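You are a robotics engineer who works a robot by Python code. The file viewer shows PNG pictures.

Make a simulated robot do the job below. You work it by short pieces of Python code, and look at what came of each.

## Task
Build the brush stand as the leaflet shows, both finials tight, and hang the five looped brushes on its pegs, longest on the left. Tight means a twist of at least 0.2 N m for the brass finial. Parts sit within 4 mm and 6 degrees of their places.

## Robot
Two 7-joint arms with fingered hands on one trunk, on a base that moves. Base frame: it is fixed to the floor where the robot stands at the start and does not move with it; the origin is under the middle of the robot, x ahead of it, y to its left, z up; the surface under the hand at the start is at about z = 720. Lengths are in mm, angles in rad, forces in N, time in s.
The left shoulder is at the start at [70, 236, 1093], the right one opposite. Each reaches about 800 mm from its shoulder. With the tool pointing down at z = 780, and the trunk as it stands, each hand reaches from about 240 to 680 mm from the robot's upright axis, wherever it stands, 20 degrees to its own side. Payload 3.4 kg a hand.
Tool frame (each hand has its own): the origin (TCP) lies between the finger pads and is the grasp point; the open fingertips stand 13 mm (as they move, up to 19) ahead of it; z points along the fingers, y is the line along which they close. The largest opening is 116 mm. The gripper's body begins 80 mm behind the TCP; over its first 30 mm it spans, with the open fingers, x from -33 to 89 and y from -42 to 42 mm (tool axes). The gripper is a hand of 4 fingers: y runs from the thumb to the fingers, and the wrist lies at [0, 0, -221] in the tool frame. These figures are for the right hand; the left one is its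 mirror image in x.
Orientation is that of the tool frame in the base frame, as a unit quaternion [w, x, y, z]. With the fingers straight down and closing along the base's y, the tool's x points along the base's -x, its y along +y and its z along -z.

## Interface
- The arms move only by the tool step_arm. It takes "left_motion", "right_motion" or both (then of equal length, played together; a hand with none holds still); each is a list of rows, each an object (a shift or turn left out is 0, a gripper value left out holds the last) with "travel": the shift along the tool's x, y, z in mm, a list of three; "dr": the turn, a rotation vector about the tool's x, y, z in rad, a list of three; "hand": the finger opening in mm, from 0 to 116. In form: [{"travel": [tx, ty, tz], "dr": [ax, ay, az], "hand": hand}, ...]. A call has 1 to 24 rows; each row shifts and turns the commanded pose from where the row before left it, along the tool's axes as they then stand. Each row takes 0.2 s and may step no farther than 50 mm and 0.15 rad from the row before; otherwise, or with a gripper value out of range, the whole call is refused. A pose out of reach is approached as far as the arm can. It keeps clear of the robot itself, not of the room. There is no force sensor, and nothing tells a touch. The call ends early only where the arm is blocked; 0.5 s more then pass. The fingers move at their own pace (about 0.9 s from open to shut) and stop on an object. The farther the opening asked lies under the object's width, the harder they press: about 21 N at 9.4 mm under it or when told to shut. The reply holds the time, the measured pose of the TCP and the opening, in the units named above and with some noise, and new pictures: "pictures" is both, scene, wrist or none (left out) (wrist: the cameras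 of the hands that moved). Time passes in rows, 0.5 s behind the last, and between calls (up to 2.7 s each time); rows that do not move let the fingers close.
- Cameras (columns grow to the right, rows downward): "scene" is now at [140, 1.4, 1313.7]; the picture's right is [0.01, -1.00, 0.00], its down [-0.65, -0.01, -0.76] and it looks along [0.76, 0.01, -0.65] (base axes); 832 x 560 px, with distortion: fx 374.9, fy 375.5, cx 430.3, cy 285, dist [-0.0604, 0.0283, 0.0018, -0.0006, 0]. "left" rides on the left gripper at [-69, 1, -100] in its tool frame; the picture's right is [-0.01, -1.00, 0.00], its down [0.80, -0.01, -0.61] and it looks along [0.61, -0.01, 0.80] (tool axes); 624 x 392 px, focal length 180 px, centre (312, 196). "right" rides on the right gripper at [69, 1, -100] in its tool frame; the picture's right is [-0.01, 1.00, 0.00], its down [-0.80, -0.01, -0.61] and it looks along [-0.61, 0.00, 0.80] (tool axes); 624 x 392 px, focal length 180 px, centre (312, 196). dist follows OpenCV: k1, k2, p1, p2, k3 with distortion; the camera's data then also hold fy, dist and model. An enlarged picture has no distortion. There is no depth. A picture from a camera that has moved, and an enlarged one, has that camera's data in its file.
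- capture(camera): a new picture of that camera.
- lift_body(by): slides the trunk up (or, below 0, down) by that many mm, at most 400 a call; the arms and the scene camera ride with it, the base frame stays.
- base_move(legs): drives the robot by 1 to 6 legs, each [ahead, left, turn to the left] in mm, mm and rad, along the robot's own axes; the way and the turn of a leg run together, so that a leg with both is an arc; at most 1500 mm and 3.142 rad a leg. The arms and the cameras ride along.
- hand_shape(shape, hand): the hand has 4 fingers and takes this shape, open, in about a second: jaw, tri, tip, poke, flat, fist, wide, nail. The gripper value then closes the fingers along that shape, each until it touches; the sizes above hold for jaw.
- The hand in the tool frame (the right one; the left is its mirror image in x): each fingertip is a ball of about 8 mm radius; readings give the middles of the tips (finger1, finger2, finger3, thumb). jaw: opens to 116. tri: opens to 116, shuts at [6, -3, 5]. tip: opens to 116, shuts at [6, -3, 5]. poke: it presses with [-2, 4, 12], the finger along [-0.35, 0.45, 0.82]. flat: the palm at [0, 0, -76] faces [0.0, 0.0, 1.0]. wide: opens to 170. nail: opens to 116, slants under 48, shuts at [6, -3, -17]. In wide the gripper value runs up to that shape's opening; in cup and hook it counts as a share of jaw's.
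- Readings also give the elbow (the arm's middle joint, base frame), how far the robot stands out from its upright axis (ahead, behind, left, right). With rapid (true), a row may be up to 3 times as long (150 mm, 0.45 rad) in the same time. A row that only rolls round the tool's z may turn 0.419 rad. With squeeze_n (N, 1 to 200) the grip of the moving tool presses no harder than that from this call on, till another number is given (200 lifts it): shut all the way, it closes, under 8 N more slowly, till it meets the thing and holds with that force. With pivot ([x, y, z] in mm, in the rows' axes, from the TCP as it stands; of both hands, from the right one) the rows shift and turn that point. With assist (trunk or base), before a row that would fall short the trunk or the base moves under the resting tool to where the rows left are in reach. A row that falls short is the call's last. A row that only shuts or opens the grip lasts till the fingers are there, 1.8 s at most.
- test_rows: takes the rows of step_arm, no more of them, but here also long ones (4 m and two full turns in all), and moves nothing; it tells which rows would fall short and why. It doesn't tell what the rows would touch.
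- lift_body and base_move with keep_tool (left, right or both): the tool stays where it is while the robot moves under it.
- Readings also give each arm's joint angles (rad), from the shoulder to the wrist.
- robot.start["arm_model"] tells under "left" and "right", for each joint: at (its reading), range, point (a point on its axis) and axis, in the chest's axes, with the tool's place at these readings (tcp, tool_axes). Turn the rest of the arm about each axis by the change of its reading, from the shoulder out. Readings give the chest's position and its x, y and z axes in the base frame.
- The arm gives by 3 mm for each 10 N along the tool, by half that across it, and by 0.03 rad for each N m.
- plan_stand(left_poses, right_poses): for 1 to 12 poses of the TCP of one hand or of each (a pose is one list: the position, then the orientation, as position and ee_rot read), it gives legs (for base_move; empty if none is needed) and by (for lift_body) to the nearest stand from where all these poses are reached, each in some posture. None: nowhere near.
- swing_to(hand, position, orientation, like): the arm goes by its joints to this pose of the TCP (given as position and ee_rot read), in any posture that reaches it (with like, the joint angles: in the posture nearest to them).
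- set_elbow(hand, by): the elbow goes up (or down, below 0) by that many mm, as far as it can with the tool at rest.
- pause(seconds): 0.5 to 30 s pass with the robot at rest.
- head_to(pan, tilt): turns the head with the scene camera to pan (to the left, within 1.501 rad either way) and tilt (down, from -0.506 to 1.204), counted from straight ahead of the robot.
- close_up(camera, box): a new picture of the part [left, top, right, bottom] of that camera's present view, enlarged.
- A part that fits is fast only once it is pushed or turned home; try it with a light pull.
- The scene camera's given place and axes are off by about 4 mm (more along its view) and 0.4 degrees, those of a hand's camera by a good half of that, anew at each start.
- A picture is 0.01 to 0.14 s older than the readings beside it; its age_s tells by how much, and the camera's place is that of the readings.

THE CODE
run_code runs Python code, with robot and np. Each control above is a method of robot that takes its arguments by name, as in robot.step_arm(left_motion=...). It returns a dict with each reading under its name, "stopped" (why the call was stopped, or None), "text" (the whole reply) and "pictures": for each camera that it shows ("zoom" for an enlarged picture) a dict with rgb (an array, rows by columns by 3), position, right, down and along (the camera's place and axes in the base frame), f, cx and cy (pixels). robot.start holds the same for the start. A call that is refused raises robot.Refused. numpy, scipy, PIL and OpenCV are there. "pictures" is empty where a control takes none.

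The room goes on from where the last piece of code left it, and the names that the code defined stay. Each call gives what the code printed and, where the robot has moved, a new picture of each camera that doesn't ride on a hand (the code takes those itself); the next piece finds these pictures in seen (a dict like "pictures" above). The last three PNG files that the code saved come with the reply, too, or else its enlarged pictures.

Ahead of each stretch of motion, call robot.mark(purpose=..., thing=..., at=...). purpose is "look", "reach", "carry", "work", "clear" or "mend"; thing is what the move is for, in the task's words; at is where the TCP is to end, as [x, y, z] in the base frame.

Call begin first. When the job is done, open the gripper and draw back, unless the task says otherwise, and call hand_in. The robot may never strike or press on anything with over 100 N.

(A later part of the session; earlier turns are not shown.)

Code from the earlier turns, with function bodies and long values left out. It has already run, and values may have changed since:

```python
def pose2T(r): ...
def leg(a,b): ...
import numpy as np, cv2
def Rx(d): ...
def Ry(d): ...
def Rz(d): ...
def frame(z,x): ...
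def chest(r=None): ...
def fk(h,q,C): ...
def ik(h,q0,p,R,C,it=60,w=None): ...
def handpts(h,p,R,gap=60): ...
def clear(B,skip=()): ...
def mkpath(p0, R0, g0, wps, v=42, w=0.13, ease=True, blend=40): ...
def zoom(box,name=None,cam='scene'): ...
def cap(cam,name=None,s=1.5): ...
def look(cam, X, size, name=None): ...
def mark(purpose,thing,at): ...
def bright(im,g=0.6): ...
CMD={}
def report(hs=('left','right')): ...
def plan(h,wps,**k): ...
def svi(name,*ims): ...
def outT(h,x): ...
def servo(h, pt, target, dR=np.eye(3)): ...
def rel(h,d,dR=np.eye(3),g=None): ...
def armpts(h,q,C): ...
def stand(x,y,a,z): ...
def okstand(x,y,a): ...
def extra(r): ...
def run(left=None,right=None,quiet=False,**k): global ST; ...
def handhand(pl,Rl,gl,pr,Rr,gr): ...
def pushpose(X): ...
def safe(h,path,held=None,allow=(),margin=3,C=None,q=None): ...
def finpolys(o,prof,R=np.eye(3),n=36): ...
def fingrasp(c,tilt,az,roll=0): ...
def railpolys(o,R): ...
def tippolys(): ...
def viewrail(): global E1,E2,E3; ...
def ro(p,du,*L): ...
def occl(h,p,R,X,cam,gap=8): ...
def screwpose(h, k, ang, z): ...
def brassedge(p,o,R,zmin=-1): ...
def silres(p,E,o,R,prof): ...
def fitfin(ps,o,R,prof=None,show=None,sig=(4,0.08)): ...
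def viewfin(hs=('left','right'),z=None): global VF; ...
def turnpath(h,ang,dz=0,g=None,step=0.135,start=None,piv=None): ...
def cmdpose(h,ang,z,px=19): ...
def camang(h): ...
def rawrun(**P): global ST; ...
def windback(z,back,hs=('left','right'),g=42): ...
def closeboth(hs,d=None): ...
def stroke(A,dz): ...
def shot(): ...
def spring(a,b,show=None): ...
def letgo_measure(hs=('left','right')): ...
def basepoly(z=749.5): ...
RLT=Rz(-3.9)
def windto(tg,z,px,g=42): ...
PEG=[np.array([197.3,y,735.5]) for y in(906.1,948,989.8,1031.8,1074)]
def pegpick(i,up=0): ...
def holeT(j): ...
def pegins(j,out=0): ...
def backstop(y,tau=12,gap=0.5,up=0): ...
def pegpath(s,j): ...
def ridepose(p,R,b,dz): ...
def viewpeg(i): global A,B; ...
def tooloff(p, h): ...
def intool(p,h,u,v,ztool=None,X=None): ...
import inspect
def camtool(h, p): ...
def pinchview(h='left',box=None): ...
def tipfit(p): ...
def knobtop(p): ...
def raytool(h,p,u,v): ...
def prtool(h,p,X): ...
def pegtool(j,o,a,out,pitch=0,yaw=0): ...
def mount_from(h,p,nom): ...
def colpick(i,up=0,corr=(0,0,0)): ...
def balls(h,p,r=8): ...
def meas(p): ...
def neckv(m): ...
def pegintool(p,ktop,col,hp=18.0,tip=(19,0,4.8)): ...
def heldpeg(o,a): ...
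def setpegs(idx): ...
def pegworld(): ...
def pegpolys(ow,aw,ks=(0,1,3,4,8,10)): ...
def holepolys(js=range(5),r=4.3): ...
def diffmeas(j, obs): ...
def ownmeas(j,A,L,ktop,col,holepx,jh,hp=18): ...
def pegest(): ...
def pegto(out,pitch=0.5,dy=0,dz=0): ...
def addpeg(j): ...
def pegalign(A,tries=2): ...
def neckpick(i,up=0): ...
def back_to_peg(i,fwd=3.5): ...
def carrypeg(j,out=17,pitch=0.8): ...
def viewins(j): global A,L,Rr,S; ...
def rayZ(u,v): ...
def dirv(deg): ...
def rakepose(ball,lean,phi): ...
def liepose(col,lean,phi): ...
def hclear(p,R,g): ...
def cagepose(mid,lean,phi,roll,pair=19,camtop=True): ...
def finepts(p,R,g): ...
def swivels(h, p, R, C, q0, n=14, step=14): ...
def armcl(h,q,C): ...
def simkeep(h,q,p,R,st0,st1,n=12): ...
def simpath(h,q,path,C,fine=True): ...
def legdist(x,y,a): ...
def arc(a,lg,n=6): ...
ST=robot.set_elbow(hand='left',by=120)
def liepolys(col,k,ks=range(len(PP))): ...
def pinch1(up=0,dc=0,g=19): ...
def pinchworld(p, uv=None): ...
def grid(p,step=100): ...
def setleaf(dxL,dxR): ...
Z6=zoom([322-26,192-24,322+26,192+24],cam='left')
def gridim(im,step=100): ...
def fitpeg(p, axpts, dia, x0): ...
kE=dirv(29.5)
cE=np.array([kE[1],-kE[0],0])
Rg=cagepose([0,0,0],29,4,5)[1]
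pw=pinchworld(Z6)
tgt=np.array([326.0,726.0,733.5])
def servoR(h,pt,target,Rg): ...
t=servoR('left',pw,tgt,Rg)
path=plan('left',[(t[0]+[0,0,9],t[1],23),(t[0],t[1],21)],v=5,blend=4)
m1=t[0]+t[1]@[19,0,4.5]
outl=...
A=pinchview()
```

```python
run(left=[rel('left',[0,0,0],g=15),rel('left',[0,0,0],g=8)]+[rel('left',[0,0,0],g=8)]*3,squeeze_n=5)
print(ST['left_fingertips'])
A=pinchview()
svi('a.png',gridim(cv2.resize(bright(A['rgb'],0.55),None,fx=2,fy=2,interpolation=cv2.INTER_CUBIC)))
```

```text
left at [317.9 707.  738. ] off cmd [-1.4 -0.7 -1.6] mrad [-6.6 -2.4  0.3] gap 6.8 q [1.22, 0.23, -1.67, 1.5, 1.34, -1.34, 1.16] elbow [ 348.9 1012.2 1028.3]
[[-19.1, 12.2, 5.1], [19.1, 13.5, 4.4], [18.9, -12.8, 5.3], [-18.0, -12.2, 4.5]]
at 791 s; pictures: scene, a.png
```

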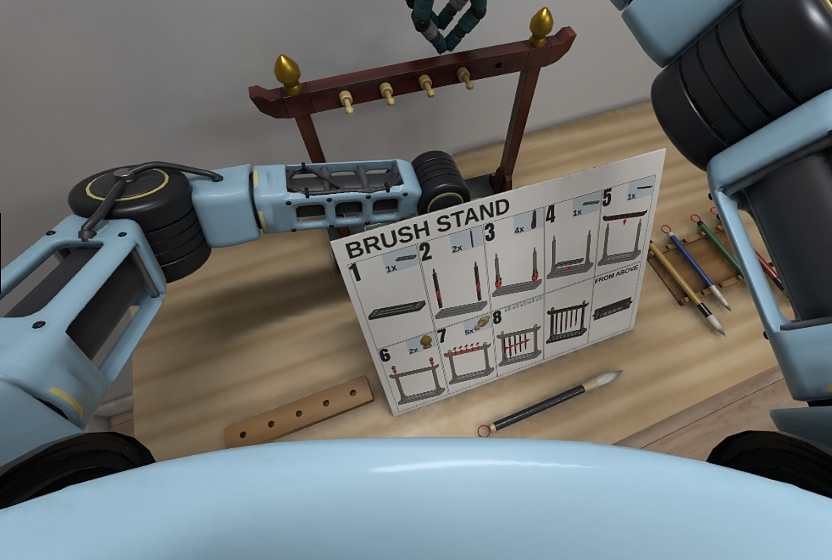

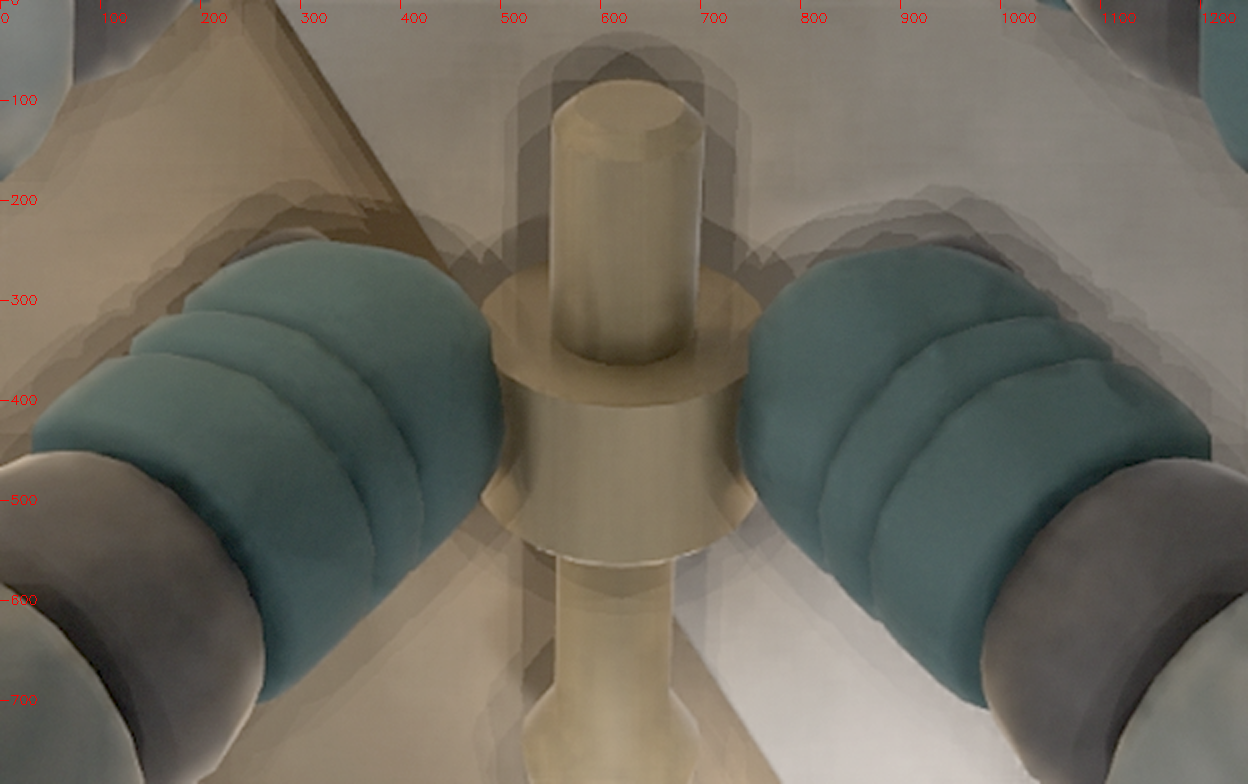

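```python
m1=CMD['left'][0]+CMD['left'][1]@[19,0,4.5]
path=[rel('left',[0,0,2]),rel('left',[1,0,5]),rel('left',[3.5,-1,8]),rel('left',[6,-2,10])]
run(left=path,squeeze_n=5)
print(ST['left_fingertips'])
A1=pinchview()
svi('a.png',bright(A['rgb'],0.55),bright(A1['rgb'],0.55))
```

```text
left at [323.8 707.1 748.1] off cmd [-1.5  1.4 -1.5] mrad [-6.6 -2.4  0.3] gap 7.1 q [1.24, 0.24, -1.65, 1.5, 1.36, -1.36, 1.15] elbow [ 348.3 1011.  1030.1]
[[-19.1, 12.2, 5.1], [19.1, 13.5, 4.4], [18.9, -12.8, 5.3], [-18.0, -12.2, 4.5]]
at 793 s; pictures: scene, a.png
```

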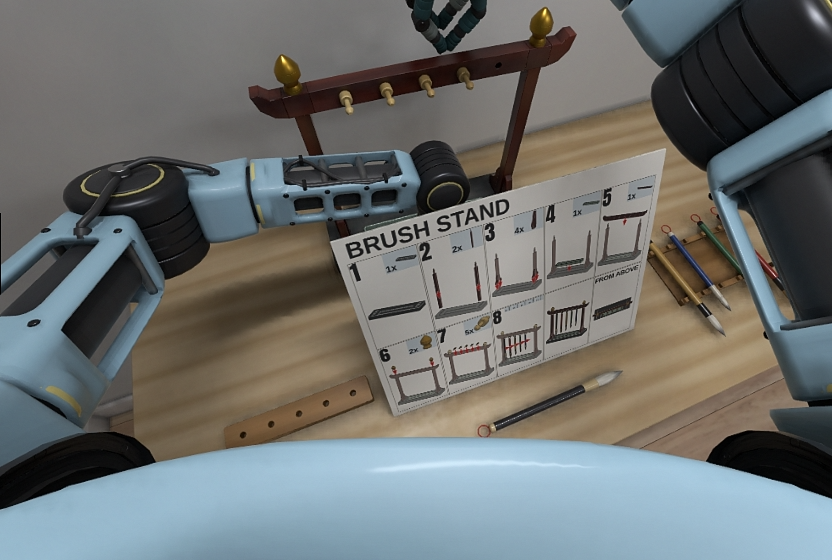

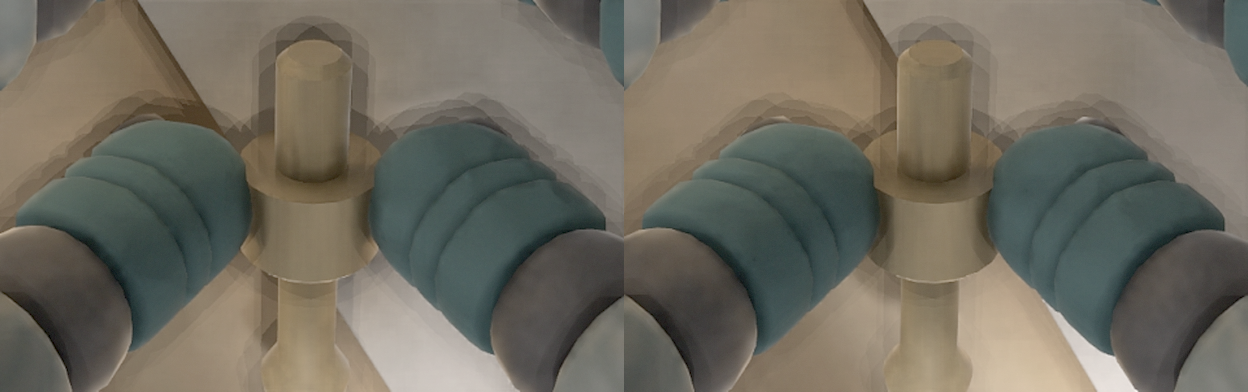

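```python
C=chest();q=np.array(ST['left_joint angles'])
Pout=cagepose([365,935,758],-15,8,0)
outl=plan('left',[(*cagepose([352,722,749],16,4,3),8),(*cagepose([364,748,751],0,4,0),8),(*cagepose([365,840,752],0,6,0),8),(*cagepose([364,895,755],0,8,0),8),(*Pout,8)],v=22,w=0.09,blend=12)
q=simpath('left',q,outl,C)
aa=pose2T(ST);sA=[aa[0],aa[1],np.degrees(aa[2]),C[0][2]]
def inspose(out,phi=50,roll=0,hp=4.5):
    # tool pose with the peg along the hole's axis; pinch hp from the collar's bottom
    s,c=np.sin(np.radians(phi)),np.cos(np.radians(phi));R=RLT@Rx(roll)@frame([s,0,-c],[-c,0,-s])
    return holeT(4)-RLT[:,0]*(out+hp)-R@[19,0,4.8],R
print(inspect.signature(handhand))
def hh(qL,pL,RL,gL,qR,pR_,RR_,C):
    A_=np.vstack([finepts(pL,RL,gL),armpts('left',qL,C)]);B_=np.vstack([handpts('right',pR_,RR_,0),armpts('right',qR,C)])
    D=np.linalg.norm(A_[:,None,:3]-B_[None,:,:3],axis=2)-A_[:,None,3]-B_[None,:,3];i,j=np.unravel_index(D.argmin(),D.shape);return round(float(D.min())),A_[i].round().tolist(),B_[j].round().tolist()
for sB in([-102,734.6,11.8,1310],[-90,730,5,1280],[-80,700,10,1290]):
    print(sB,okstand(*sB[:3]));CB=stand(*sB)
    q1,w=simkeep('left',q,*Pout,sA,sB);qr,wr=simkeep('right',np.array(ST['right_joint angles']),*CMD['right'],sA,sB);print('  keep',w,np.round(q1,2).tolist(),fk('left',q1,CB)[2][3].round(),wr,fk('right',qr,CB)[2][3].round())
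    piv=mkpath(*Pout,8,[(*liepose([375,945,738],-45,12),8),(*liepose([380,945,735],-65,63),8)],v=20,w=0.1)
    q1=simpath('left',q1,piv,CB)
    pb,Rb=backstop(-20,gap=1.8);qr=ik('right',qr,pb,Rb,CB)[0]
    pe,Re=inspose(17)
    car=mkpath(*piv[-1],[(*liepose([378,940,790],-65,60),8),(*liepose([378,935,1000],-80,52),8),(*liepose([380,880,1085],-90,50),8),(pe+[-35,70,40],Re,8),(pe+[-16,0,3],Re,8),(pe,Re,8),(*inspose(0,hp=17),8)],v=38,blend=25)
    qq=q1;w=(1e9,)
    for p,R,g in car:
        qq=ik('left',qq,p,R,CB)[0];w=min(w,hh(qq,p,R,g,qr,pb,Rb,CB))
    simpath('left',q1,car,CB);print('   hand-hand',w)
```

```text
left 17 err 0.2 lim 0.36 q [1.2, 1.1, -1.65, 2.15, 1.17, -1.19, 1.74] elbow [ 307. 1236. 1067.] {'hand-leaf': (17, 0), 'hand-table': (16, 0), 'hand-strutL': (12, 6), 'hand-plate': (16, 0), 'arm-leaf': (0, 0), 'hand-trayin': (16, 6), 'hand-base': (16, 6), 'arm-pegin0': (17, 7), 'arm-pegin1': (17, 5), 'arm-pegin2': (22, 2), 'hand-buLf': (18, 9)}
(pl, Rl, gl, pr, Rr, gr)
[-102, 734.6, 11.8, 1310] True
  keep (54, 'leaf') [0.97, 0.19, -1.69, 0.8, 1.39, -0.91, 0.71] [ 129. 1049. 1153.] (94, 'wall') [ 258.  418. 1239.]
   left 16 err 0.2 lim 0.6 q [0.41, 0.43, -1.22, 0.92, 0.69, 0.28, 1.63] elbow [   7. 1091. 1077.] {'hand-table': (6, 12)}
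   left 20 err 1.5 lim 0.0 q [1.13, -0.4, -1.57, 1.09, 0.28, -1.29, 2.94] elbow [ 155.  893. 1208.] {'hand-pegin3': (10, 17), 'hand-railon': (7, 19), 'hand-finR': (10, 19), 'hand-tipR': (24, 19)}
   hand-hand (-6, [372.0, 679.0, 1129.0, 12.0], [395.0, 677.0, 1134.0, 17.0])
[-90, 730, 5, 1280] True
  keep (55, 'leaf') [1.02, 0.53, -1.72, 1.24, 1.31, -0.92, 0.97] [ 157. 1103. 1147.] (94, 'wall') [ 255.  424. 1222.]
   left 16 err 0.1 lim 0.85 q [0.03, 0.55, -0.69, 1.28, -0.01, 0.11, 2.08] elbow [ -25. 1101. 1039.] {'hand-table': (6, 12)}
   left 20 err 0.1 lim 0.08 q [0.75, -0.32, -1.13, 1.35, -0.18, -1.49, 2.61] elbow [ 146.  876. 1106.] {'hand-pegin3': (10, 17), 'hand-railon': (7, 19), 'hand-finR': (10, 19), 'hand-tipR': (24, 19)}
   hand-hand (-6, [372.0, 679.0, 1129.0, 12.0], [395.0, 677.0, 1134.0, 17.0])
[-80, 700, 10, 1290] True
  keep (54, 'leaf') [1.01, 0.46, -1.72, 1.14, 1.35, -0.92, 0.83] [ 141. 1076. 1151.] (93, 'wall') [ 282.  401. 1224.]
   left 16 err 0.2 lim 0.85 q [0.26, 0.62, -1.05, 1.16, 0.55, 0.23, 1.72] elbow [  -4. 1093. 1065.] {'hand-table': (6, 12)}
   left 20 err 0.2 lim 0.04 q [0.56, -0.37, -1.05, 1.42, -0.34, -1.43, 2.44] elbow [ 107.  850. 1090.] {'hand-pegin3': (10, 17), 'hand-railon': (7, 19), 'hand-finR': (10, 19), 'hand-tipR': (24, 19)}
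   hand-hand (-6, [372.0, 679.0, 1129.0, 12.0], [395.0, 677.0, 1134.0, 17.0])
at 793 s; pictures: none, as the robot has not moved
```

```python
qL0=np.array([0.56,-0.3,-1.05,1.42,-0.34,-1.43,2.44]);qR0=np.array([1.23,0.62,-1.25,1.49,1.1,-1.56,-0.49])
for sB in([-80,700,10,1290],[-70,640,5,1290],[-60,600,0,1300],[-90,660,15,1290]):
    CB=stand(*sB);print(sB,okstand(*sB[:3]))
    for phi,roll in((50,0),(50,-15),(58,-20),(58,-32)):
        for yb,tau in((-20,12),(0,12),(-20,2)):
            pb,Rb=backstop(yb,tau=tau,gap=1.8);qr,e1,_=ik('right',qR0,pb,Rb,CB,it=200);w=[];qq=qL0
            for out,hp in((30,4.5),(3,4.5),(-3,17)):
                p,R=inspose(out,phi,roll,hp);qq,e2,_=ik('left',qq,p,R,CB,it=200);w.append(hh(qq,p,R,8,qr,pb,Rb,CB)[0])
            cl=clear(finepts(p,R,8));cl={k:round(float(v)) for k,v in cl.items() if v<15}
            print('  ',phi,roll,yb,tau,'hh',w,'e',round(e1),round(e2),np.round(qq,1).tolist(),(p-221*R[:,2]).round().tolist(),cl)
```

```text
[-80, 700, 10, 1290] True
   50 0 -20 12 hh [8, 6, 6] e 0 0 [0.6, -0.4, -1.1, 1.4, -0.3, -1.4, 2.4] [267.0, 606.0, 1186.0] {'railon': 6, 'finR': 8, 'pegin3': 11}
   50 0 0 12 hh [5, 6, 6] e 0 0 [0.6, -0.4, -1.1, 1.4, -0.3, -1.4, 2.4] [267.0, 606.0, 1186.0] {'railon': 6, 'finR': 8, 'pegin3': 11}
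   50 0 -20 2 hh [14, 9, 10] e 0 0 [0.6, -0.4, -1.1, 1.4, -0.3, -1.4, 2.4] [267.0, 606.0, 1186.0] {'railon': 6, 'finR': 8, 'pegin3': 11}
   50 -15 -20 12 hh [16, 2, 6] e 0 0 [0.5, -0.3, -1.0, 1.6, -0.2, -1.3, 2.5] [269.0, 648.0, 1181.0] {'railon': 3, 'pegin3': 3}
   50 -15 0 12 hh [18, 13, 14] e 0 0 [0.5, -0.3, -1.0, 1.6, -0.2, -1.3, 2.5] [269.0, 648.0, 1181.0] {'railon': 3, 'pegin3': 3}
   50 -15 -20 2 hh [14, 6, 6] e 0 0 [0.5, -0.3, -1.0, 1.6, -0.2, -1.3, 2.5] [269.0, 648.0, 1181.0] {'railon': 3, 'pegin3': 3}
   58 -20 -20 12 hh [13, 1, 3] e 0 0 [0.4, -0.2, -1.0, 1.6, -0.4, -1.1, 2.7] [249.0, 654.0, 1154.0] {'railon': 4, 'pegin3': 3}
   58 -20 0 12 hh [24, 16, 17] e 0 0 [0.4, -0.2, -1.0, 1.6, -0.4, -1.1, 2.7] [249.0, 654.0, 1154.0] {'railon': 4, 'pegin3': 3}
   58 -20 -20 2 hh [20, -1, 4] e 0 0 [0.4, -0.2, -1.0, 1.6, -0.4, -1.1, 2.7] [249.0, 654.0, 1154.0] {'railon': 4, 'pegin3': 3}
   58 -32 -20 12 hh [0, -19, -16] e 0 0 [0.3, -0.2, -1.0, 1.7, -0.3, -1.0, 2.7] [251.0, 680.0, 1142.0] {'railon': -1, 'pegin3': 3}
   58 -32 0 12 hh [3, -14, -12] e 0 0 [0.3, -0.2, -1.0, 1.7, -0.3, -1.0, 2.7] [251.0, 680.0, 1142.0] {'railon': -1, 'pegin3': 3}
   58 -32 -20 2 hh [14, -13, -6] e 0 0 [0.3, -0.2, -1.0, 1.7, -0.3, -1.0, 2.7] [251.0, 680.0, 1142.0] {'railon': -1, 'pegin3': 3}
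[-70, 640, 5, 1290] True
   50 0 -20 12 hh [10, 6, 8] e 0 0 [0.5, -0.1, -1.0, 1.8, -0.3, -1.5, 2.4] [267.0, 606.0, 1186.0] {'railon': 6, 'finR': 8, 'pegin3': 11}
   50 0 0 12 hh [8, 9, 8] e 0 0 [0.5, -0.1, -1.0, 1.8, -0.3, -1.5, 2.4] [267.0, 606.0, 1186.0] {'railon': 6, 'finR': 8, 'pegin3': 11}
   50 0 -20 2 hh [16, 11, 13] e 0 0 [0.5, -0.1, -1.0, 1.8, -0.3, -1.5, 2.4] [267.0, 606.0, 1186.0] {'railon': 6, 'finR': 8, 'pegin3': 11}
   50 -15 -20 12 hh [16, 2, 6] e 0 0 [0.4, -0.0, -0.9, 1.9, -0.2, -1.4, 2.5] [269.0, 648.0, 1181.0] {'railon': 3, 'pegin3': 3}
   50 -15 0 12 hh [20, 14, 15] e 0 0 [0.4, -0.0, -0.9, 1.9, -0.2, -1.4, 2.5] [269.0, 648.0, 1181.0] {'railon': 3, 'pegin3': 3}
   50 -15 -20 2 hh [14, 6, 6] e 0 0 [0.4, -0.0, -0.9, 1.9, -0.2, -1.4, 2.5] [269.0, 648.0, 1181.0] {'railon': 3, 'pegin3': 3}
   58 -20 -20 12 hh [13, 1, 3] e 0 0 [0.3, 0.1, -0.9, 1.9, -0.3, -1.2, 2.6] [249.0, 654.0, 1154.0] {'railon': 4, 'pegin3': 3}
   58 -20 0 12 hh [24, 16, 17] e 0 0 [0.3, 0.1, -0.9, 1.9, -0.3, -1.2, 2.6] [249.0, 654.0, 1154.0] {'railon': 4, 'pegin3': 3}
   58 -20 -20 2 hh [20, -1, 4] e 0 0 [0.3, 0.1, -0.9, 1.9, -0.3, -1.2, 2.6] [249.0, 654.0, 1154.0] {'railon': 4, 'pegin3': 3}
   58 -32 -20 12 hh [0, -19, -16] e 0 0 [0.3, 0.1, -0.9, 2.0, -0.2, -1.0, 2.7] [251.0, 680.0, 1142.0] {'railon': -1, 'pegin3': 3}
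   58 -32 0 12 hh [3, -14, -12] e 0 0 [0.3, 0.1, -0.9, 2.0, -0.2, -1.0, 2.7] [251.0, 680.0, 1142.0] {'railon': -1, 'pegin3': 3}
   58 -32 -20 2 hh [14, -13, -6] e 0 0 [0.3, 0.1, -0.9, 2.0, -0.2, -1.0, 2.7] [251.0, 680.0, 1142.0] {'railon': -1, 'pegin3': 3}
[-60, 600, 0, 1300] True
   50 0 -20 12 hh [14, 6, 11] e 0 0 [0.4, 0.1, -0.9, 2.0, -0.3, -1.6, 2.4] [267.0, 606.0, 1186.0] {'railon': 6, 'finR': 8, 'pegin3': 11}
   50 0 0 12 hh [15, 17, 16] e 0 0 [0.4, 0.1, -0.9, 2.0, -0.3, -1.6, 2.4] [267.0, 606.0, 1186.0] {'railon': 6, 'finR': 8, 'pegin3': 11}
   50 0 -20 2 hh [21, 11, 15] e 0 0 [0.4, 0.1, -0.9, 2.0, -0.3, -1.6, 2.4] [267.0, 606.0, 1186.0] {'railon': 6, 'finR': 8, 'pegin3': 11}
   50 -15 -20 12 hh [16, 2, 6] e 0 0 [0.3, 0.2, -0.8, 2.1, -0.1, -1.4, 2.5] [269.0, 648.0, 1181.0] {'railon': 3, 'pegin3': 3}
   50 -15 0 12 hh [22, 14, 19] e 0 0 [0.3, 0.2, -0.8, 2.1, -0.1, -1.4, 2.5] [269.0, 648.0, 1181.0] {'railon': 3, 'pegin3': 3}
   50 -15 -20 2 hh [14, 6, 6] e 0 0 [0.3, 0.2, -0.8, 2.1, -0.1, -1.4, 2.5] [269.0, 648.0, 1181.0] {'railon': 3, 'pegin3': 3}
   58 -20 -20 12 hh [13, 1, 3] e 0 0 [0.2, 0.3, -0.8, 2.1, -0.3, -1.2, 2.7] [249.0, 654.0, 1154.0] {'railon': 4, 'pegin3': 3}
   58 -20 0 12 hh [24, 16, 17] e 0 0 [0.2, 0.3, -0.8, 2.1, -0.3, -1.2, 2.7] [249.0, 654.0, 1154.0] {'railon': 4, 'pegin3': 3}
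   58 -20 -20 2 hh [20, -1, 4] e 0 0 [0.2, 0.3, -0.8, 2.1, -0.3, -1.2, 2.7] [249.0, 654.0, 1154.0] {'railon': 4, 'pegin3': 3}
   58 -32 -20 12 hh [0, -19, -16] e 0 0 [0.1, 0.3, -0.8, 2.1, -0.2, -1.0, 2.8] [251.0, 680.0, 1142.0] {'railon': -1, 'pegin3': 3}
   58 -32 0 12 hh [3, -14, -12] e 0 0 [0.1, 0.3, -0.8, 2.1, -0.2, -1.0, 2.8] [251.0, 680.0, 1142.0] {'railon': -1, 'pegin3': 3}
   58 -32 -20 2 hh [14, -13, -6] e 0 0 [0.1, 0.3, -0.8, 2.1, -0.2, -1.0, 2.8] [251.0, 680.0, 1142.0] {'railon': -1, 'pegin3': 3}
[-90, 660, 15, 1290] True
   50 0 -20 12 hh [10, 6, 7] e 0 0 [0.6, -0.3, -1.0, 1.4, -0.3, -1.4, 2.4] [267.0, 606.0, 1186.0] {'railon': 6, 'finR': 8, 'pegin3': 11}
   50 0 0 12 hh [6, 6, 6] e 0 0 [0.6, -0.3, -1.0, 1.4, -0.3, -1.4, 2.4] [267.0, 606.0, 1186.0] {'railon': 6, 'finR': 8, 'pegin3': 11}
   50 0 -20 2 hh [18, 11, 12] e 0 0 [0.6, -0.3, -1.0, 1.4, -0.3, -1.4, 2.4] [267.0, 606.0, 1186.0] {'railon': 6, 'finR': 8, 'pegin3': 11}
   50 -15 -20 12 hh [16, 2, 6] e 0 0 [0.5, -0.3, -1.0, 1.6, -0.2, -1.2, 2.4] [269.0, 648.0, 1181.0] {'railon': 3, 'pegin3': 3}
   50 -15 0 12 hh [20, 14, 14] e 0 0 [0.5, -0.3, -1.0, 1.6, -0.2, -1.2, 2.4] [269.0, 648.0, 1181.0] {'railon': 3, 'pegin3': 3}
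   50 -15 -20 2 hh [14, 6, 6] e 0 0 [0.5, -0.3, -1.0, 1.6, -0.2, -1.2, 2.4] [269.0, 648.0, 1181.0] {'railon': 3, 'pegin3': 3}
   58 -20 -20 12 hh [13, 1, 3] e 0 0 [0.4, -0.2, -1.0, 1.6, -0.3, -1.1, 2.6] [249.0, 654.0, 1154.0] {'railon': 4, 'pegin3': 3}
   58 -20 0 12 hh [24, 16, 17] e 0 0 [0.4, -0.2, -1.0, 1.6, -0.3, -1.1, 2.6] [249.0, 654.0, 1154.0] {'railon': 4, 'pegin3': 3}
   58 -20 -20 2 hh [20, -1, 4] e 0 0 [0.4, -0.2, -1.0, 1.6, -0.3, -1.1, 2.6] [249.0, 654.0, 1154.0] {'railon': 4, 'pegin3': 3}
   58 -32 -20 12 hh [0, -19, -16] e 0 0 [0.4, -0.1, -0.9, 1.7, -0.2, -0.9, 2.6] [251.0, 680.0, 1142.0] {'railon': -1, 'pegin3': 3}
   58 -32 0 12 hh [3, -14, -12] e 0 0 [0.4, -0.1, -0.9, 1.7, -0.2, -0.9, 2.6] [251.0, 680.0, 1142.0] {'railon': -1, 'pegin3': 3}
   58 -32 -20 2 hh [14, -13, -6] e 0 0 [0.4, -0.1, -0.9, 1.7, -0.2, -0.9, 2.6] [251.0, 680.0, 1142.0] {'railon': -1, 'pegin3': 3}
at 793 s; pictures: none, as the robot has not moved
```

```python
Pout=cagepose([358,940,758],-25,8,0)
outl=plan('left',[(*cagepose([352,722,749],16,4,3),8),(*cagepose([364,748,751],0,4,0),8),(*cagepose([365,840,752],0,6,0),8),(*cagepose([364,900,755],0,8,0),8),(*Pout,8)],v=22,w=0.09,blend=12)
simpath('left',np.array(ST['left_joint angles']),outl,chest())
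mark('mend','dropped peg',Pout[0])
run(left=outl,squeeze_n=5)
print(ST['left_fingertips'])
A2=pinchview()
svi('a.png',bright(A1['rgb'],0.55),bright(A2['rgb'],0.55))
```

```text
left 19 err 0.1 lim 0.32 q [1.18, 1.12, -1.64, 2.19, 1.13, -1.2, 1.94] elbow [ 303. 1241. 1067.] {'hand-leaf': (17, 0), 'hand-table': (16, 0), 'hand-strutL': (12, 6), 'hand-plate': (16, 0), 'arm-leaf': (0, 0), 'hand-trayin': (16, 6), 'hand-base': (16, 6), 'arm-pegin0': (17, 7), 'arm-pegin1': (17, 5), 'arm-pegin2': (22, 2), 'hand-buLf': (18, 9)}
left at [364.2 923.7 763.2] off cmd [-1.5  0.2 -1.9] mrad [-4.   1.7 -0.5] gap 6.5 q [1.19, 1.13, -1.66, 2.21, 1.12, -1.19, 1.96] elbow [ 303.4 1240.2 1066. ]
[[-19.1, 12.2, 5.1], [18.6, 11.9, 4.7], [19.4, -11.6, 4.6], [-18.0, -12.2, 4.5]]
at 798 s; pictures: scene, a.png
```

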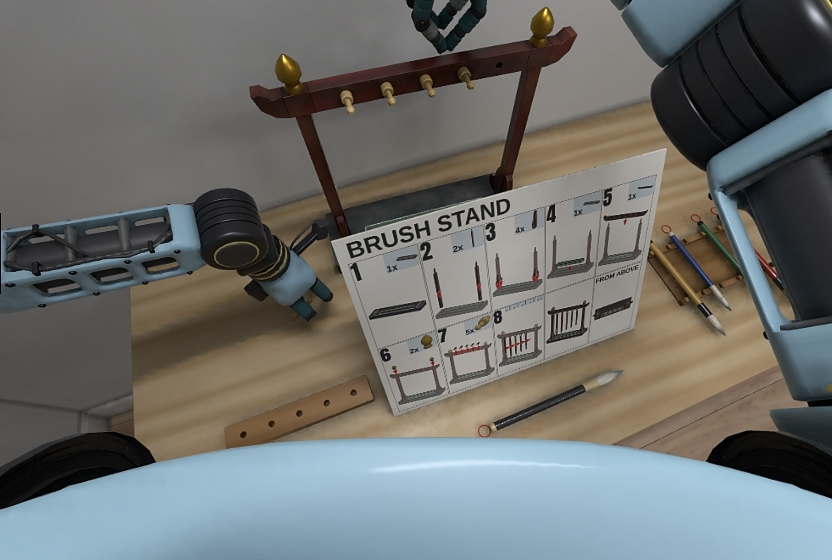

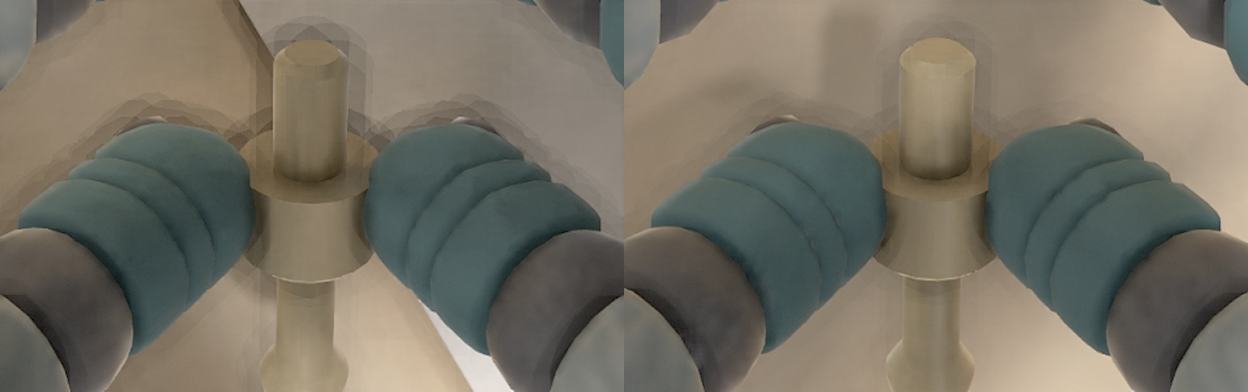

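```python
aa=pose2T(ST);sA=[aa[0],aa[1],np.degrees(aa[2]),1305];sB=[-100,736,11.5,1305]
print(simkeep('left',np.array(ST['left_joint angles']),*CMD['left'],sA,sB),simkeep('right',np.array(ST['right_joint angles']),*CMD['right'],sA,sB))
lg=leg(aa,[sB[0],sB[1],np.radians(sB[2])]);print(lg,[legdist(*s) for s in arc(aa,lg)])
ST=robot.lift_body(by=1305-chest()[0][2],keep_tool='both');print(ST['stopped'],extra(ST),chest()[0],ST['left_fingertips'])
assert not ST['stopped']
ST=robot.base_move(legs=[lg],keep_tool='both');print(ST['stopped'],extra(ST),pose2T(ST),ST['left_fingertips']);report()
A3=pinchview()
svi('a.png',bright(A2['rgb'],0.55),bright(A3['rgb'],0.55))
```

```text
(array([ 1. ,  0.3, -1.8,  0.9,  1.4, -0.9,  1. ]), (53, 'leaf')) (array([ 1.2,  0.7, -1.2,  1.5,  1.1, -1.6, -0.6]), (94, 'wall'))
[-32.44813002295076, -142.43578034553792, 0.5689857530292604] [[83, 90, -34], [111, 63, -62], [134, 88, -87], [152, 144, -109], [163, 197, -108], [169, 243, -97]]
None [] [ -49.   873.1 1308.9] [[-19.1, 12.2, 5.1], [18.6, 11.9, 4.7], [19.4, -11.6, 4.6], [-18.0, -12.2, 4.5]]
None [] [-98.6 737.9   0.2] [[-19.1, 12.2, 5.1], [18.8, 12.3, 4.3], [19.4, -11.6, 4.6], [-18.0, -12.2, 4.5]]
left at [364.9 922.4 763.4] off cmd [-0.8 -1.1 -1.7] mrad [ 0.2  1.7 -1.2] gap 6.8 q [0.99, 0.29, -1.74, 0.98, 1.33, -0.88, 1.02] elbow [ 130.9 1078.7 1155.1]
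right at [ 507.8  641.9 1046.7] off cmd [ 0.4  0.8 -0.8] mrad [ 0.1 -1.1 -3.5] gap 0.2 q [1.2, 0.69, -1.19, 1.52, 1.1, -1.58, -0.55] elbow [ 264.9  412.  1235.9]
at 807 s; pictures: scene, a.png
```

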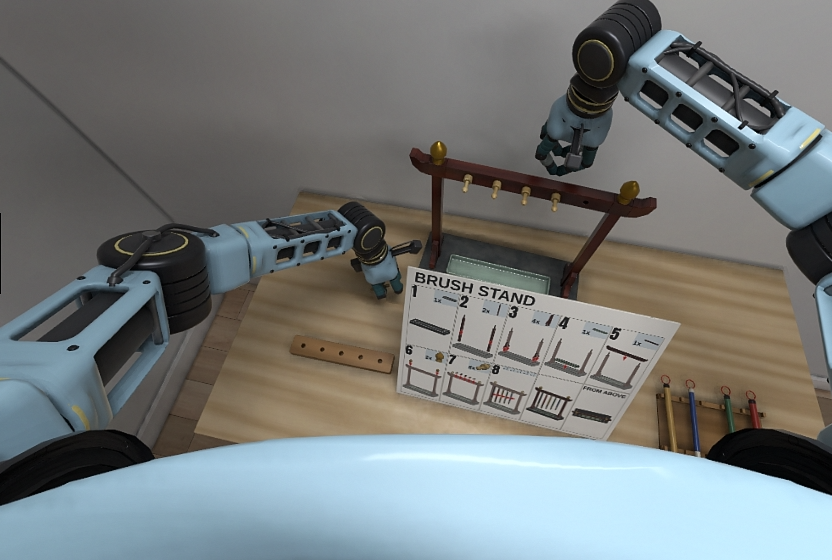

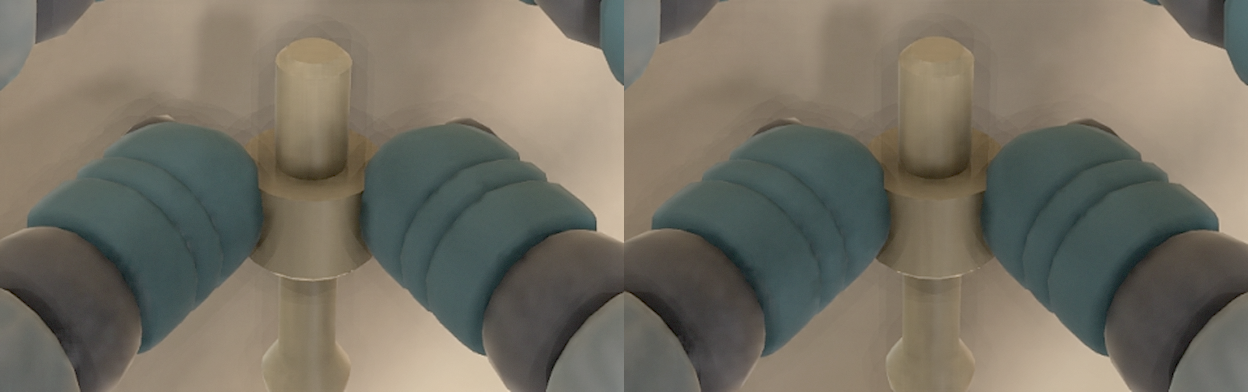

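```python
piv=plan('left',[(*liepose([345,955,748],-70,12),8),(*liepose([338,958,737],-90,22),8),(*liepose([338,958,736.5],-90,50),8)],v=16,w=0.09,blend=6)
simpath('left',np.array(ST['left_joint angles']),piv,chest());safe('left',piv,allow=('hand-table',))
mark('mend','dropped peg',piv[-1][0])
run(left=piv,squeeze_n=5)
print(ST['left_fingertips'],outT('left',np.array([19,0,4.5])))
A4=pinchview();B=look('scene',outT('left',np.array([19,0,4.5])),110)
svi('a.png',bright(A4['rgb'],0.55),bright(B['rgb'],0.6))
```

```text
left 20 err 0.1 lim 0.0 q [0.22, 0.5, -1.09, 1.36, -0.57, -0.57, 3.0] elbow [ -32. 1101. 1065.] {'hand-table': (8, 18)}
left 20 rows; ik err 0.1 q [0.22, 0.5, -1.09, 1.36, -0.57, -0.57, 3.0] q2max 0.56 elbow [ -31.6 1101.5 1065.3] {'hand-table': (7, 14)}
left at [345.9 957.  753. ] off cmd [-1.1 -1.  -0.8] mrad [-1.7  3.5 -1.9] gap 6.4 q [0.22, 0.51, -1.1, 1.37, -0.56, -0.57, 3.01] elbow [ -33.9 1102.9 1066.2]
[[-19.1, 12.2, 5.1], [19.1, 7.9, 3.0], [19.6, -7.7, 3.2], [-18.0, -12.2, 4.5]] [337.  957.  735.6]
at 812 s; pictures: scene, a.png
```

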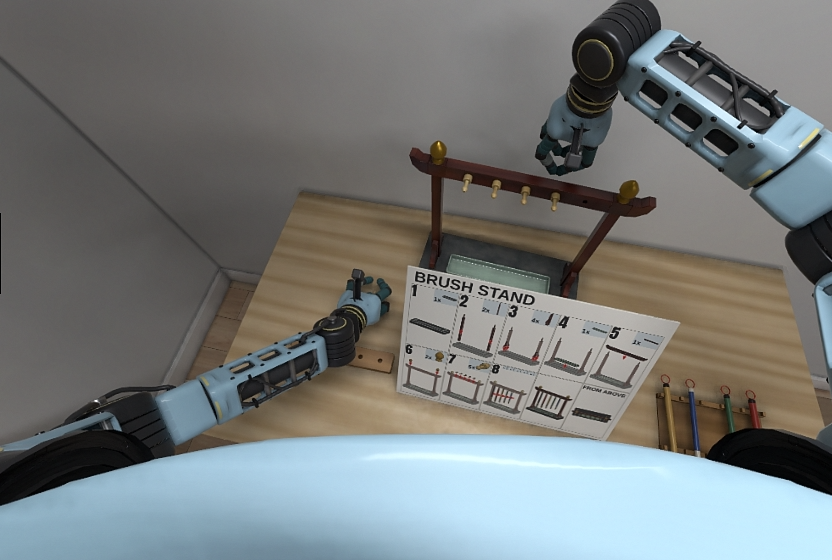

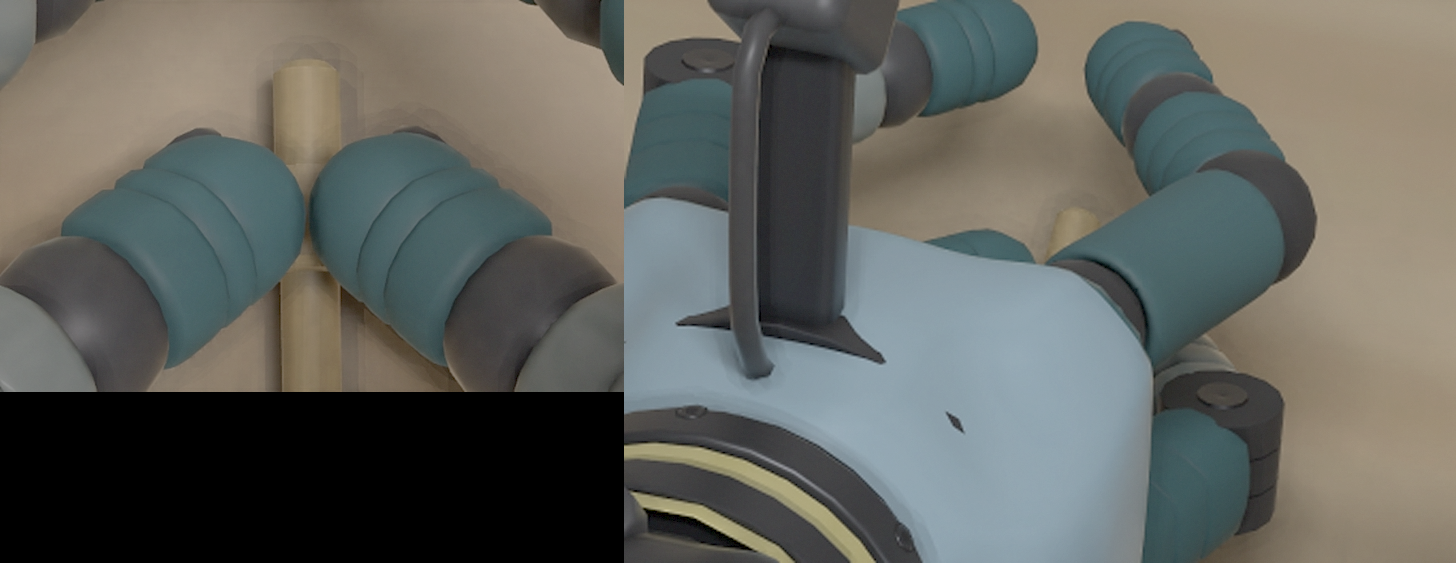

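```python
run(left=[rel('left',[0,0,1.5],g=14),rel('left',[0,0,2],g=22),rel('left',[0,0,2],g=22)],squeeze_n=5)
print(ST['left_fingertips'],outT('left',np.array([19,0,4.5])))
A=zoom([313-50,203-31,313+50,203+31],cam='left');print(A['f'],A['cx'],A['cy'],pinchworld(A))
svi('a.png',gridim(cv2.resize(bright(A['rgb'],0.6),None,fx=2,fy=2,interpolation=cv2.INTER_CUBIC)))
```

```text
left at [344.8 957.9 754.7] off cmd [-2.2 -0.1 -1.1] mrad [-0.2  4.4 -1.2] gap 20.6 q [0.18, 0.49, -1.04, 1.38, -0.56, -0.56, 2.95] elbow [ -42.  1101.2 1062.7]
[[-19.0, 18.8, 5.4], [19.0, 18.7, 5.5], [18.7, -19.0, 3.6], [-18.7, -19.6, 4.6]] [336.  957.9 737.3]
1120.1 305.8 152.3 [338.9 957.9 734. ]
at 813 s; pictures: scene, a.png
```

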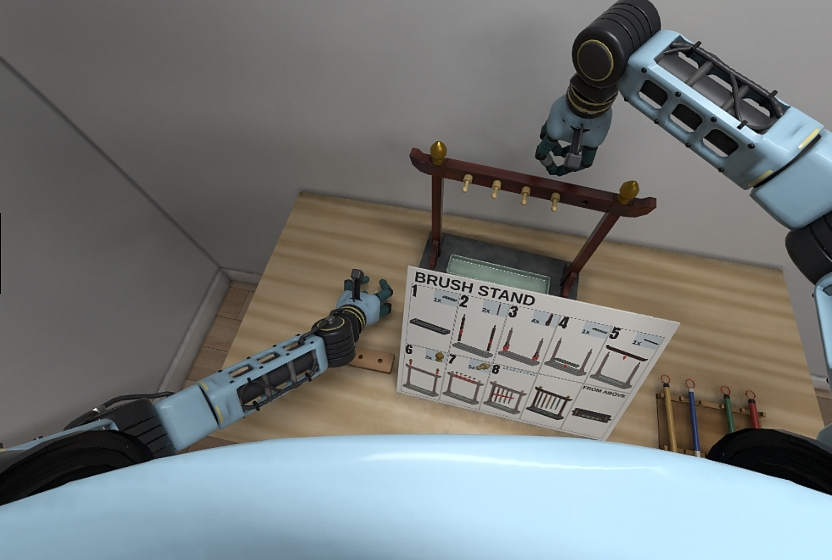

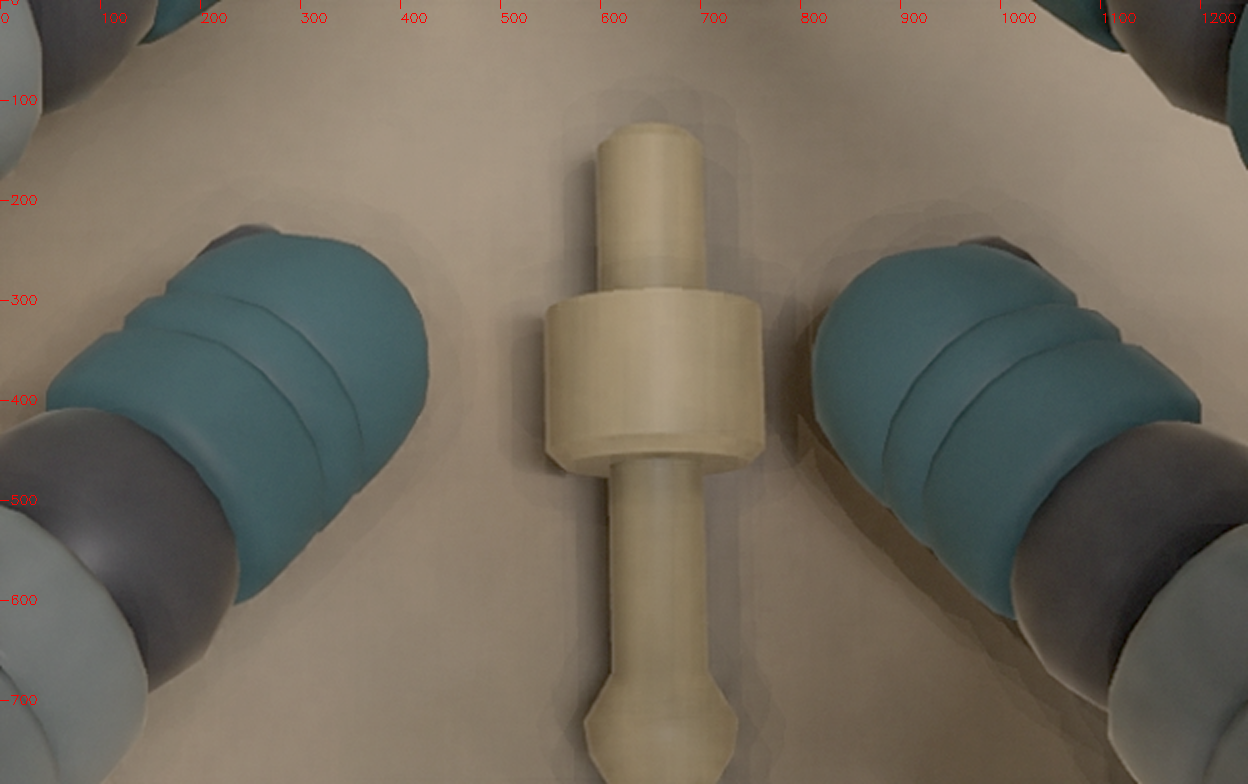

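```python
C=chest();q=np.array(ST['left_joint angles'])
G=liepose([337,956,729.5],-90,60)
for qq in sorted(swivels('left',*G,C,q,n=8),key=lambda q:fk('left',q,C)[2][3][2]): print(np.round(qq,2).tolist(),fk('left',qq,C)[2][3].round(),armcl('left',qq,C))
def holderpose(i,up,rel_=60,yaw=0):
    # peg upright, collar bottom 'up' above the holder's top
    R=Rz(yaw)@Ry(90)@liepose([0,0,0],-90,rel_)[1]
    return PEG[i]+[0,0,up+4.5]-R@[19,0,4.5],R
H=holderpose(1,6);print(H[1].round(2).tolist())
print({k:round(float(v),1) for k,v in clear(finepts(*H,8)).items() if v<25},{k:round(float(v),1) for k,v in clear(finepts(*G,20)).items() if v<25})
tr=mkpath(*G,8,[(G[0]+[0,0,25],G[1],8),(*liepose([280,952,790],-90,15),8),(*holderpose(1,30),8),(*H,8)],v=22,w=0.1,blend=15)
simpath('left',q,[(*G,8)]+tr,C)
```

```text
[-0.19, -0.05, -0.17, 1.22, -0.57, 0.0, 2.04] [ -97.  958. 1036.] (63, 'leaf')
[-0.19, -0.05, -0.16, 1.22, -0.81, 0.0, 2.28] [ -97.  958. 1036.] (65, 'leaf')
[-0.19, -0.05, -0.16, 1.22, -0.69, 0.01, 2.16] [ -97.  958. 1036.] (64, 'leaf')
[-0.19, -0.05, -0.16, 1.22, -0.93, 0.01, 2.4] [ -97.  957. 1036.] (66, 'leaf')
[-0.19, -0.05, -0.16, 1.22, -1.05, 0.01, 2.52] [ -97.  957. 1036.] (68, 'leaf')
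[-0.19, -0.06, -0.16, 1.22, -1.17, 0.01, 2.64] [ -97.  956. 1036.] (69, 'leaf')
[-0.2, -0.06, -0.15, 1.22, -1.29, 0.01, 2.76] [ -97.  956. 1036.] (69, 'holder')
[-0.2, -0.07, -0.14, 1.22, -1.42, 0.02, 2.87] [ -97.  954. 1037.] (68, 'holder')
[-0.2, -0.08, -0.12, 1.22, -1.52, 0.03, 2.95] [ -96.  950. 1037.] (68, 'holder')
[-0.2, -0.13, -0.06, 1.22, -1.59, 0.08, 2.95] [ -95.  939. 1038.] (68, 'holder')
[-0.2, -0.21, 0.05, 1.22, -1.66, 0.15, 2.92] [ -91.  921. 1041.] (68, 'holder')
[-0.19, -0.29, 0.15, 1.22, -1.72, 0.22, 2.87] [ -84.  905. 1045.] (68, 'holder')
[-0.18, -0.36, 0.26, 1.22, -1.78, 0.29, 2.81] [ -76.  889. 1050.] (68, 'holder')
[-0.17, -0.4, 0.31, 1.22, -1.81, 0.32, 2.79] [ -72.  882. 1053.] (69, 'holder')
[-0.17, -0.4, 0.31, 1.22, -1.81, 0.32, 2.79] [ -72.  882. 1053.] (69, 'holder')
[-0.17, -0.4, 0.31, 1.22, -1.81, 0.32, 2.79] [ -72.  882. 1053.] (69, 'holder')
[-0.17, -0.4, 0.32, 1.22, -1.81, 0.32, 2.79] [ -71.  881. 1053.] (69, 'holder')
[[-0.87, 0.0, -0.5], [0.0, 1.0, -0.0], [0.5, -0.0, -0.87]]
{'table': 3.7, 'holder': 2.2} {'table': 1.1, 'holder': 16.8}
   left 20 err 0.2 lim 0.05 q [0.53, 0.15, -0.91, 0.85, 0.73, -1.65, 1.9] elbow [  70. 1029. 1082.] {'hand-table': (1, 0), 'hand-holder': (2, 19)}
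at 813 s; pictures: none, as the robot has not moved
```

```python
import inspect
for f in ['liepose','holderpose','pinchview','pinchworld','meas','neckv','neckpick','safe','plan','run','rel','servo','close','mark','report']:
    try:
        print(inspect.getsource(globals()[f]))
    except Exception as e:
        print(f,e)
report()
```

```text
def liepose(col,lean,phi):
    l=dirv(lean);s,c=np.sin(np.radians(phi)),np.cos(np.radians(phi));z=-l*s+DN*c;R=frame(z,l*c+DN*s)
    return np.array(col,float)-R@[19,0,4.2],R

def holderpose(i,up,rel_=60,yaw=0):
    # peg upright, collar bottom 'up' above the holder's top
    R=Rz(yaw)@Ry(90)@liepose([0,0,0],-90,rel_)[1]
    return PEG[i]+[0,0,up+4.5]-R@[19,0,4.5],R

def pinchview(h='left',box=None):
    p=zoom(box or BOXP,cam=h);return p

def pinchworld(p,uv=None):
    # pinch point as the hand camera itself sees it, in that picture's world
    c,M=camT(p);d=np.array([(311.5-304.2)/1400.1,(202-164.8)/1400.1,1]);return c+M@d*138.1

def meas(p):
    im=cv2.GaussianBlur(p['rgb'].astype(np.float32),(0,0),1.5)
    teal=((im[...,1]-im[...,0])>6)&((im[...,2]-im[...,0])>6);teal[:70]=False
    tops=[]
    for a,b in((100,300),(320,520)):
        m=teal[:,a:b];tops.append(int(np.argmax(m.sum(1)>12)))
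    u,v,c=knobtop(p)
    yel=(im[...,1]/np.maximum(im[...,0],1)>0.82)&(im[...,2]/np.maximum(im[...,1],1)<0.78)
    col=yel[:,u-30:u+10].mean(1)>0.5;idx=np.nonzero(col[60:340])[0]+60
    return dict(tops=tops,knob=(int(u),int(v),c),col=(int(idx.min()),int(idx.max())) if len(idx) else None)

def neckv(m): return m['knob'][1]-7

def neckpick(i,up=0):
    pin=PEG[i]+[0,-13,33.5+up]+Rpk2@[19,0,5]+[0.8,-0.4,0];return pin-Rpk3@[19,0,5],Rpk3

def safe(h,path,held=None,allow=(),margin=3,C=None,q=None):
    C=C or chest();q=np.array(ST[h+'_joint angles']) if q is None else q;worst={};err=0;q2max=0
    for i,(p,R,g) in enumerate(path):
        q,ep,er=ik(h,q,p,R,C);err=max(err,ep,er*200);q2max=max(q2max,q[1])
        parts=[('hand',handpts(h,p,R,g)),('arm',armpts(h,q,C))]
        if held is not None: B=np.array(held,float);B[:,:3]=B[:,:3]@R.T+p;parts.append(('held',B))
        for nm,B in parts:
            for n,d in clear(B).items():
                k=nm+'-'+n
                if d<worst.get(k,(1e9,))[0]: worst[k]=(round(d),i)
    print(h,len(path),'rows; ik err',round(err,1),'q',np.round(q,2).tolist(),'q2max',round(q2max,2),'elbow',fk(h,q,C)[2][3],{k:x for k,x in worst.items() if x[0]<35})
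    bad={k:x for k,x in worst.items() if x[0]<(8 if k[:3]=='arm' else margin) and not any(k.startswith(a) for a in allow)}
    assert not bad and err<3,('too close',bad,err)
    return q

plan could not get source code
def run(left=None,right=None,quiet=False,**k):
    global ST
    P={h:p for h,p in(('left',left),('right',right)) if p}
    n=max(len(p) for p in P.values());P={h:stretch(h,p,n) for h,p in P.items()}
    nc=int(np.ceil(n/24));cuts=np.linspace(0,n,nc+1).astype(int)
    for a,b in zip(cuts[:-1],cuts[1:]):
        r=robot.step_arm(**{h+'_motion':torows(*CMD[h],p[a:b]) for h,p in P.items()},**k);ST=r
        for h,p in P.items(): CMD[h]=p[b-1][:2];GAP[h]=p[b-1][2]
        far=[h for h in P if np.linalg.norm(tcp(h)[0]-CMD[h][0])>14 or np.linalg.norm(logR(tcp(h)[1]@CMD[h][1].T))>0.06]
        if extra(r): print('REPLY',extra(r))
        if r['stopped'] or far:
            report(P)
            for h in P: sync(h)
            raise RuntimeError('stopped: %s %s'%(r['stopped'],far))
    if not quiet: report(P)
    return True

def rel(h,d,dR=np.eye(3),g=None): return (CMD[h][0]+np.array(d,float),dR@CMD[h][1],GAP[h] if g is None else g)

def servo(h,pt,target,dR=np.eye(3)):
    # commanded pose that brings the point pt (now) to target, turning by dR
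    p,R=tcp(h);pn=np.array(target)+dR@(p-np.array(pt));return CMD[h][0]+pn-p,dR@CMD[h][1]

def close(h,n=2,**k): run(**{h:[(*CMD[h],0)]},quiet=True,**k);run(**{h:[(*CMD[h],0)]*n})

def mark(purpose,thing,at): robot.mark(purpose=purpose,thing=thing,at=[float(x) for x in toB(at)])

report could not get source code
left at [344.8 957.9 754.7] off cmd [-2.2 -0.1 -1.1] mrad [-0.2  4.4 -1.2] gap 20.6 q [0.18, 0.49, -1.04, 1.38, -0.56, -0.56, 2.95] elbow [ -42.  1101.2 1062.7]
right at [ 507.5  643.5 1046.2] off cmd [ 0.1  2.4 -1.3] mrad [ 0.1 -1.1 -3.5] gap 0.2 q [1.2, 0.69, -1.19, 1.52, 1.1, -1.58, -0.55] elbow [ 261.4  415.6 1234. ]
at 813 s; pictures: none, as the robot has not moved
```

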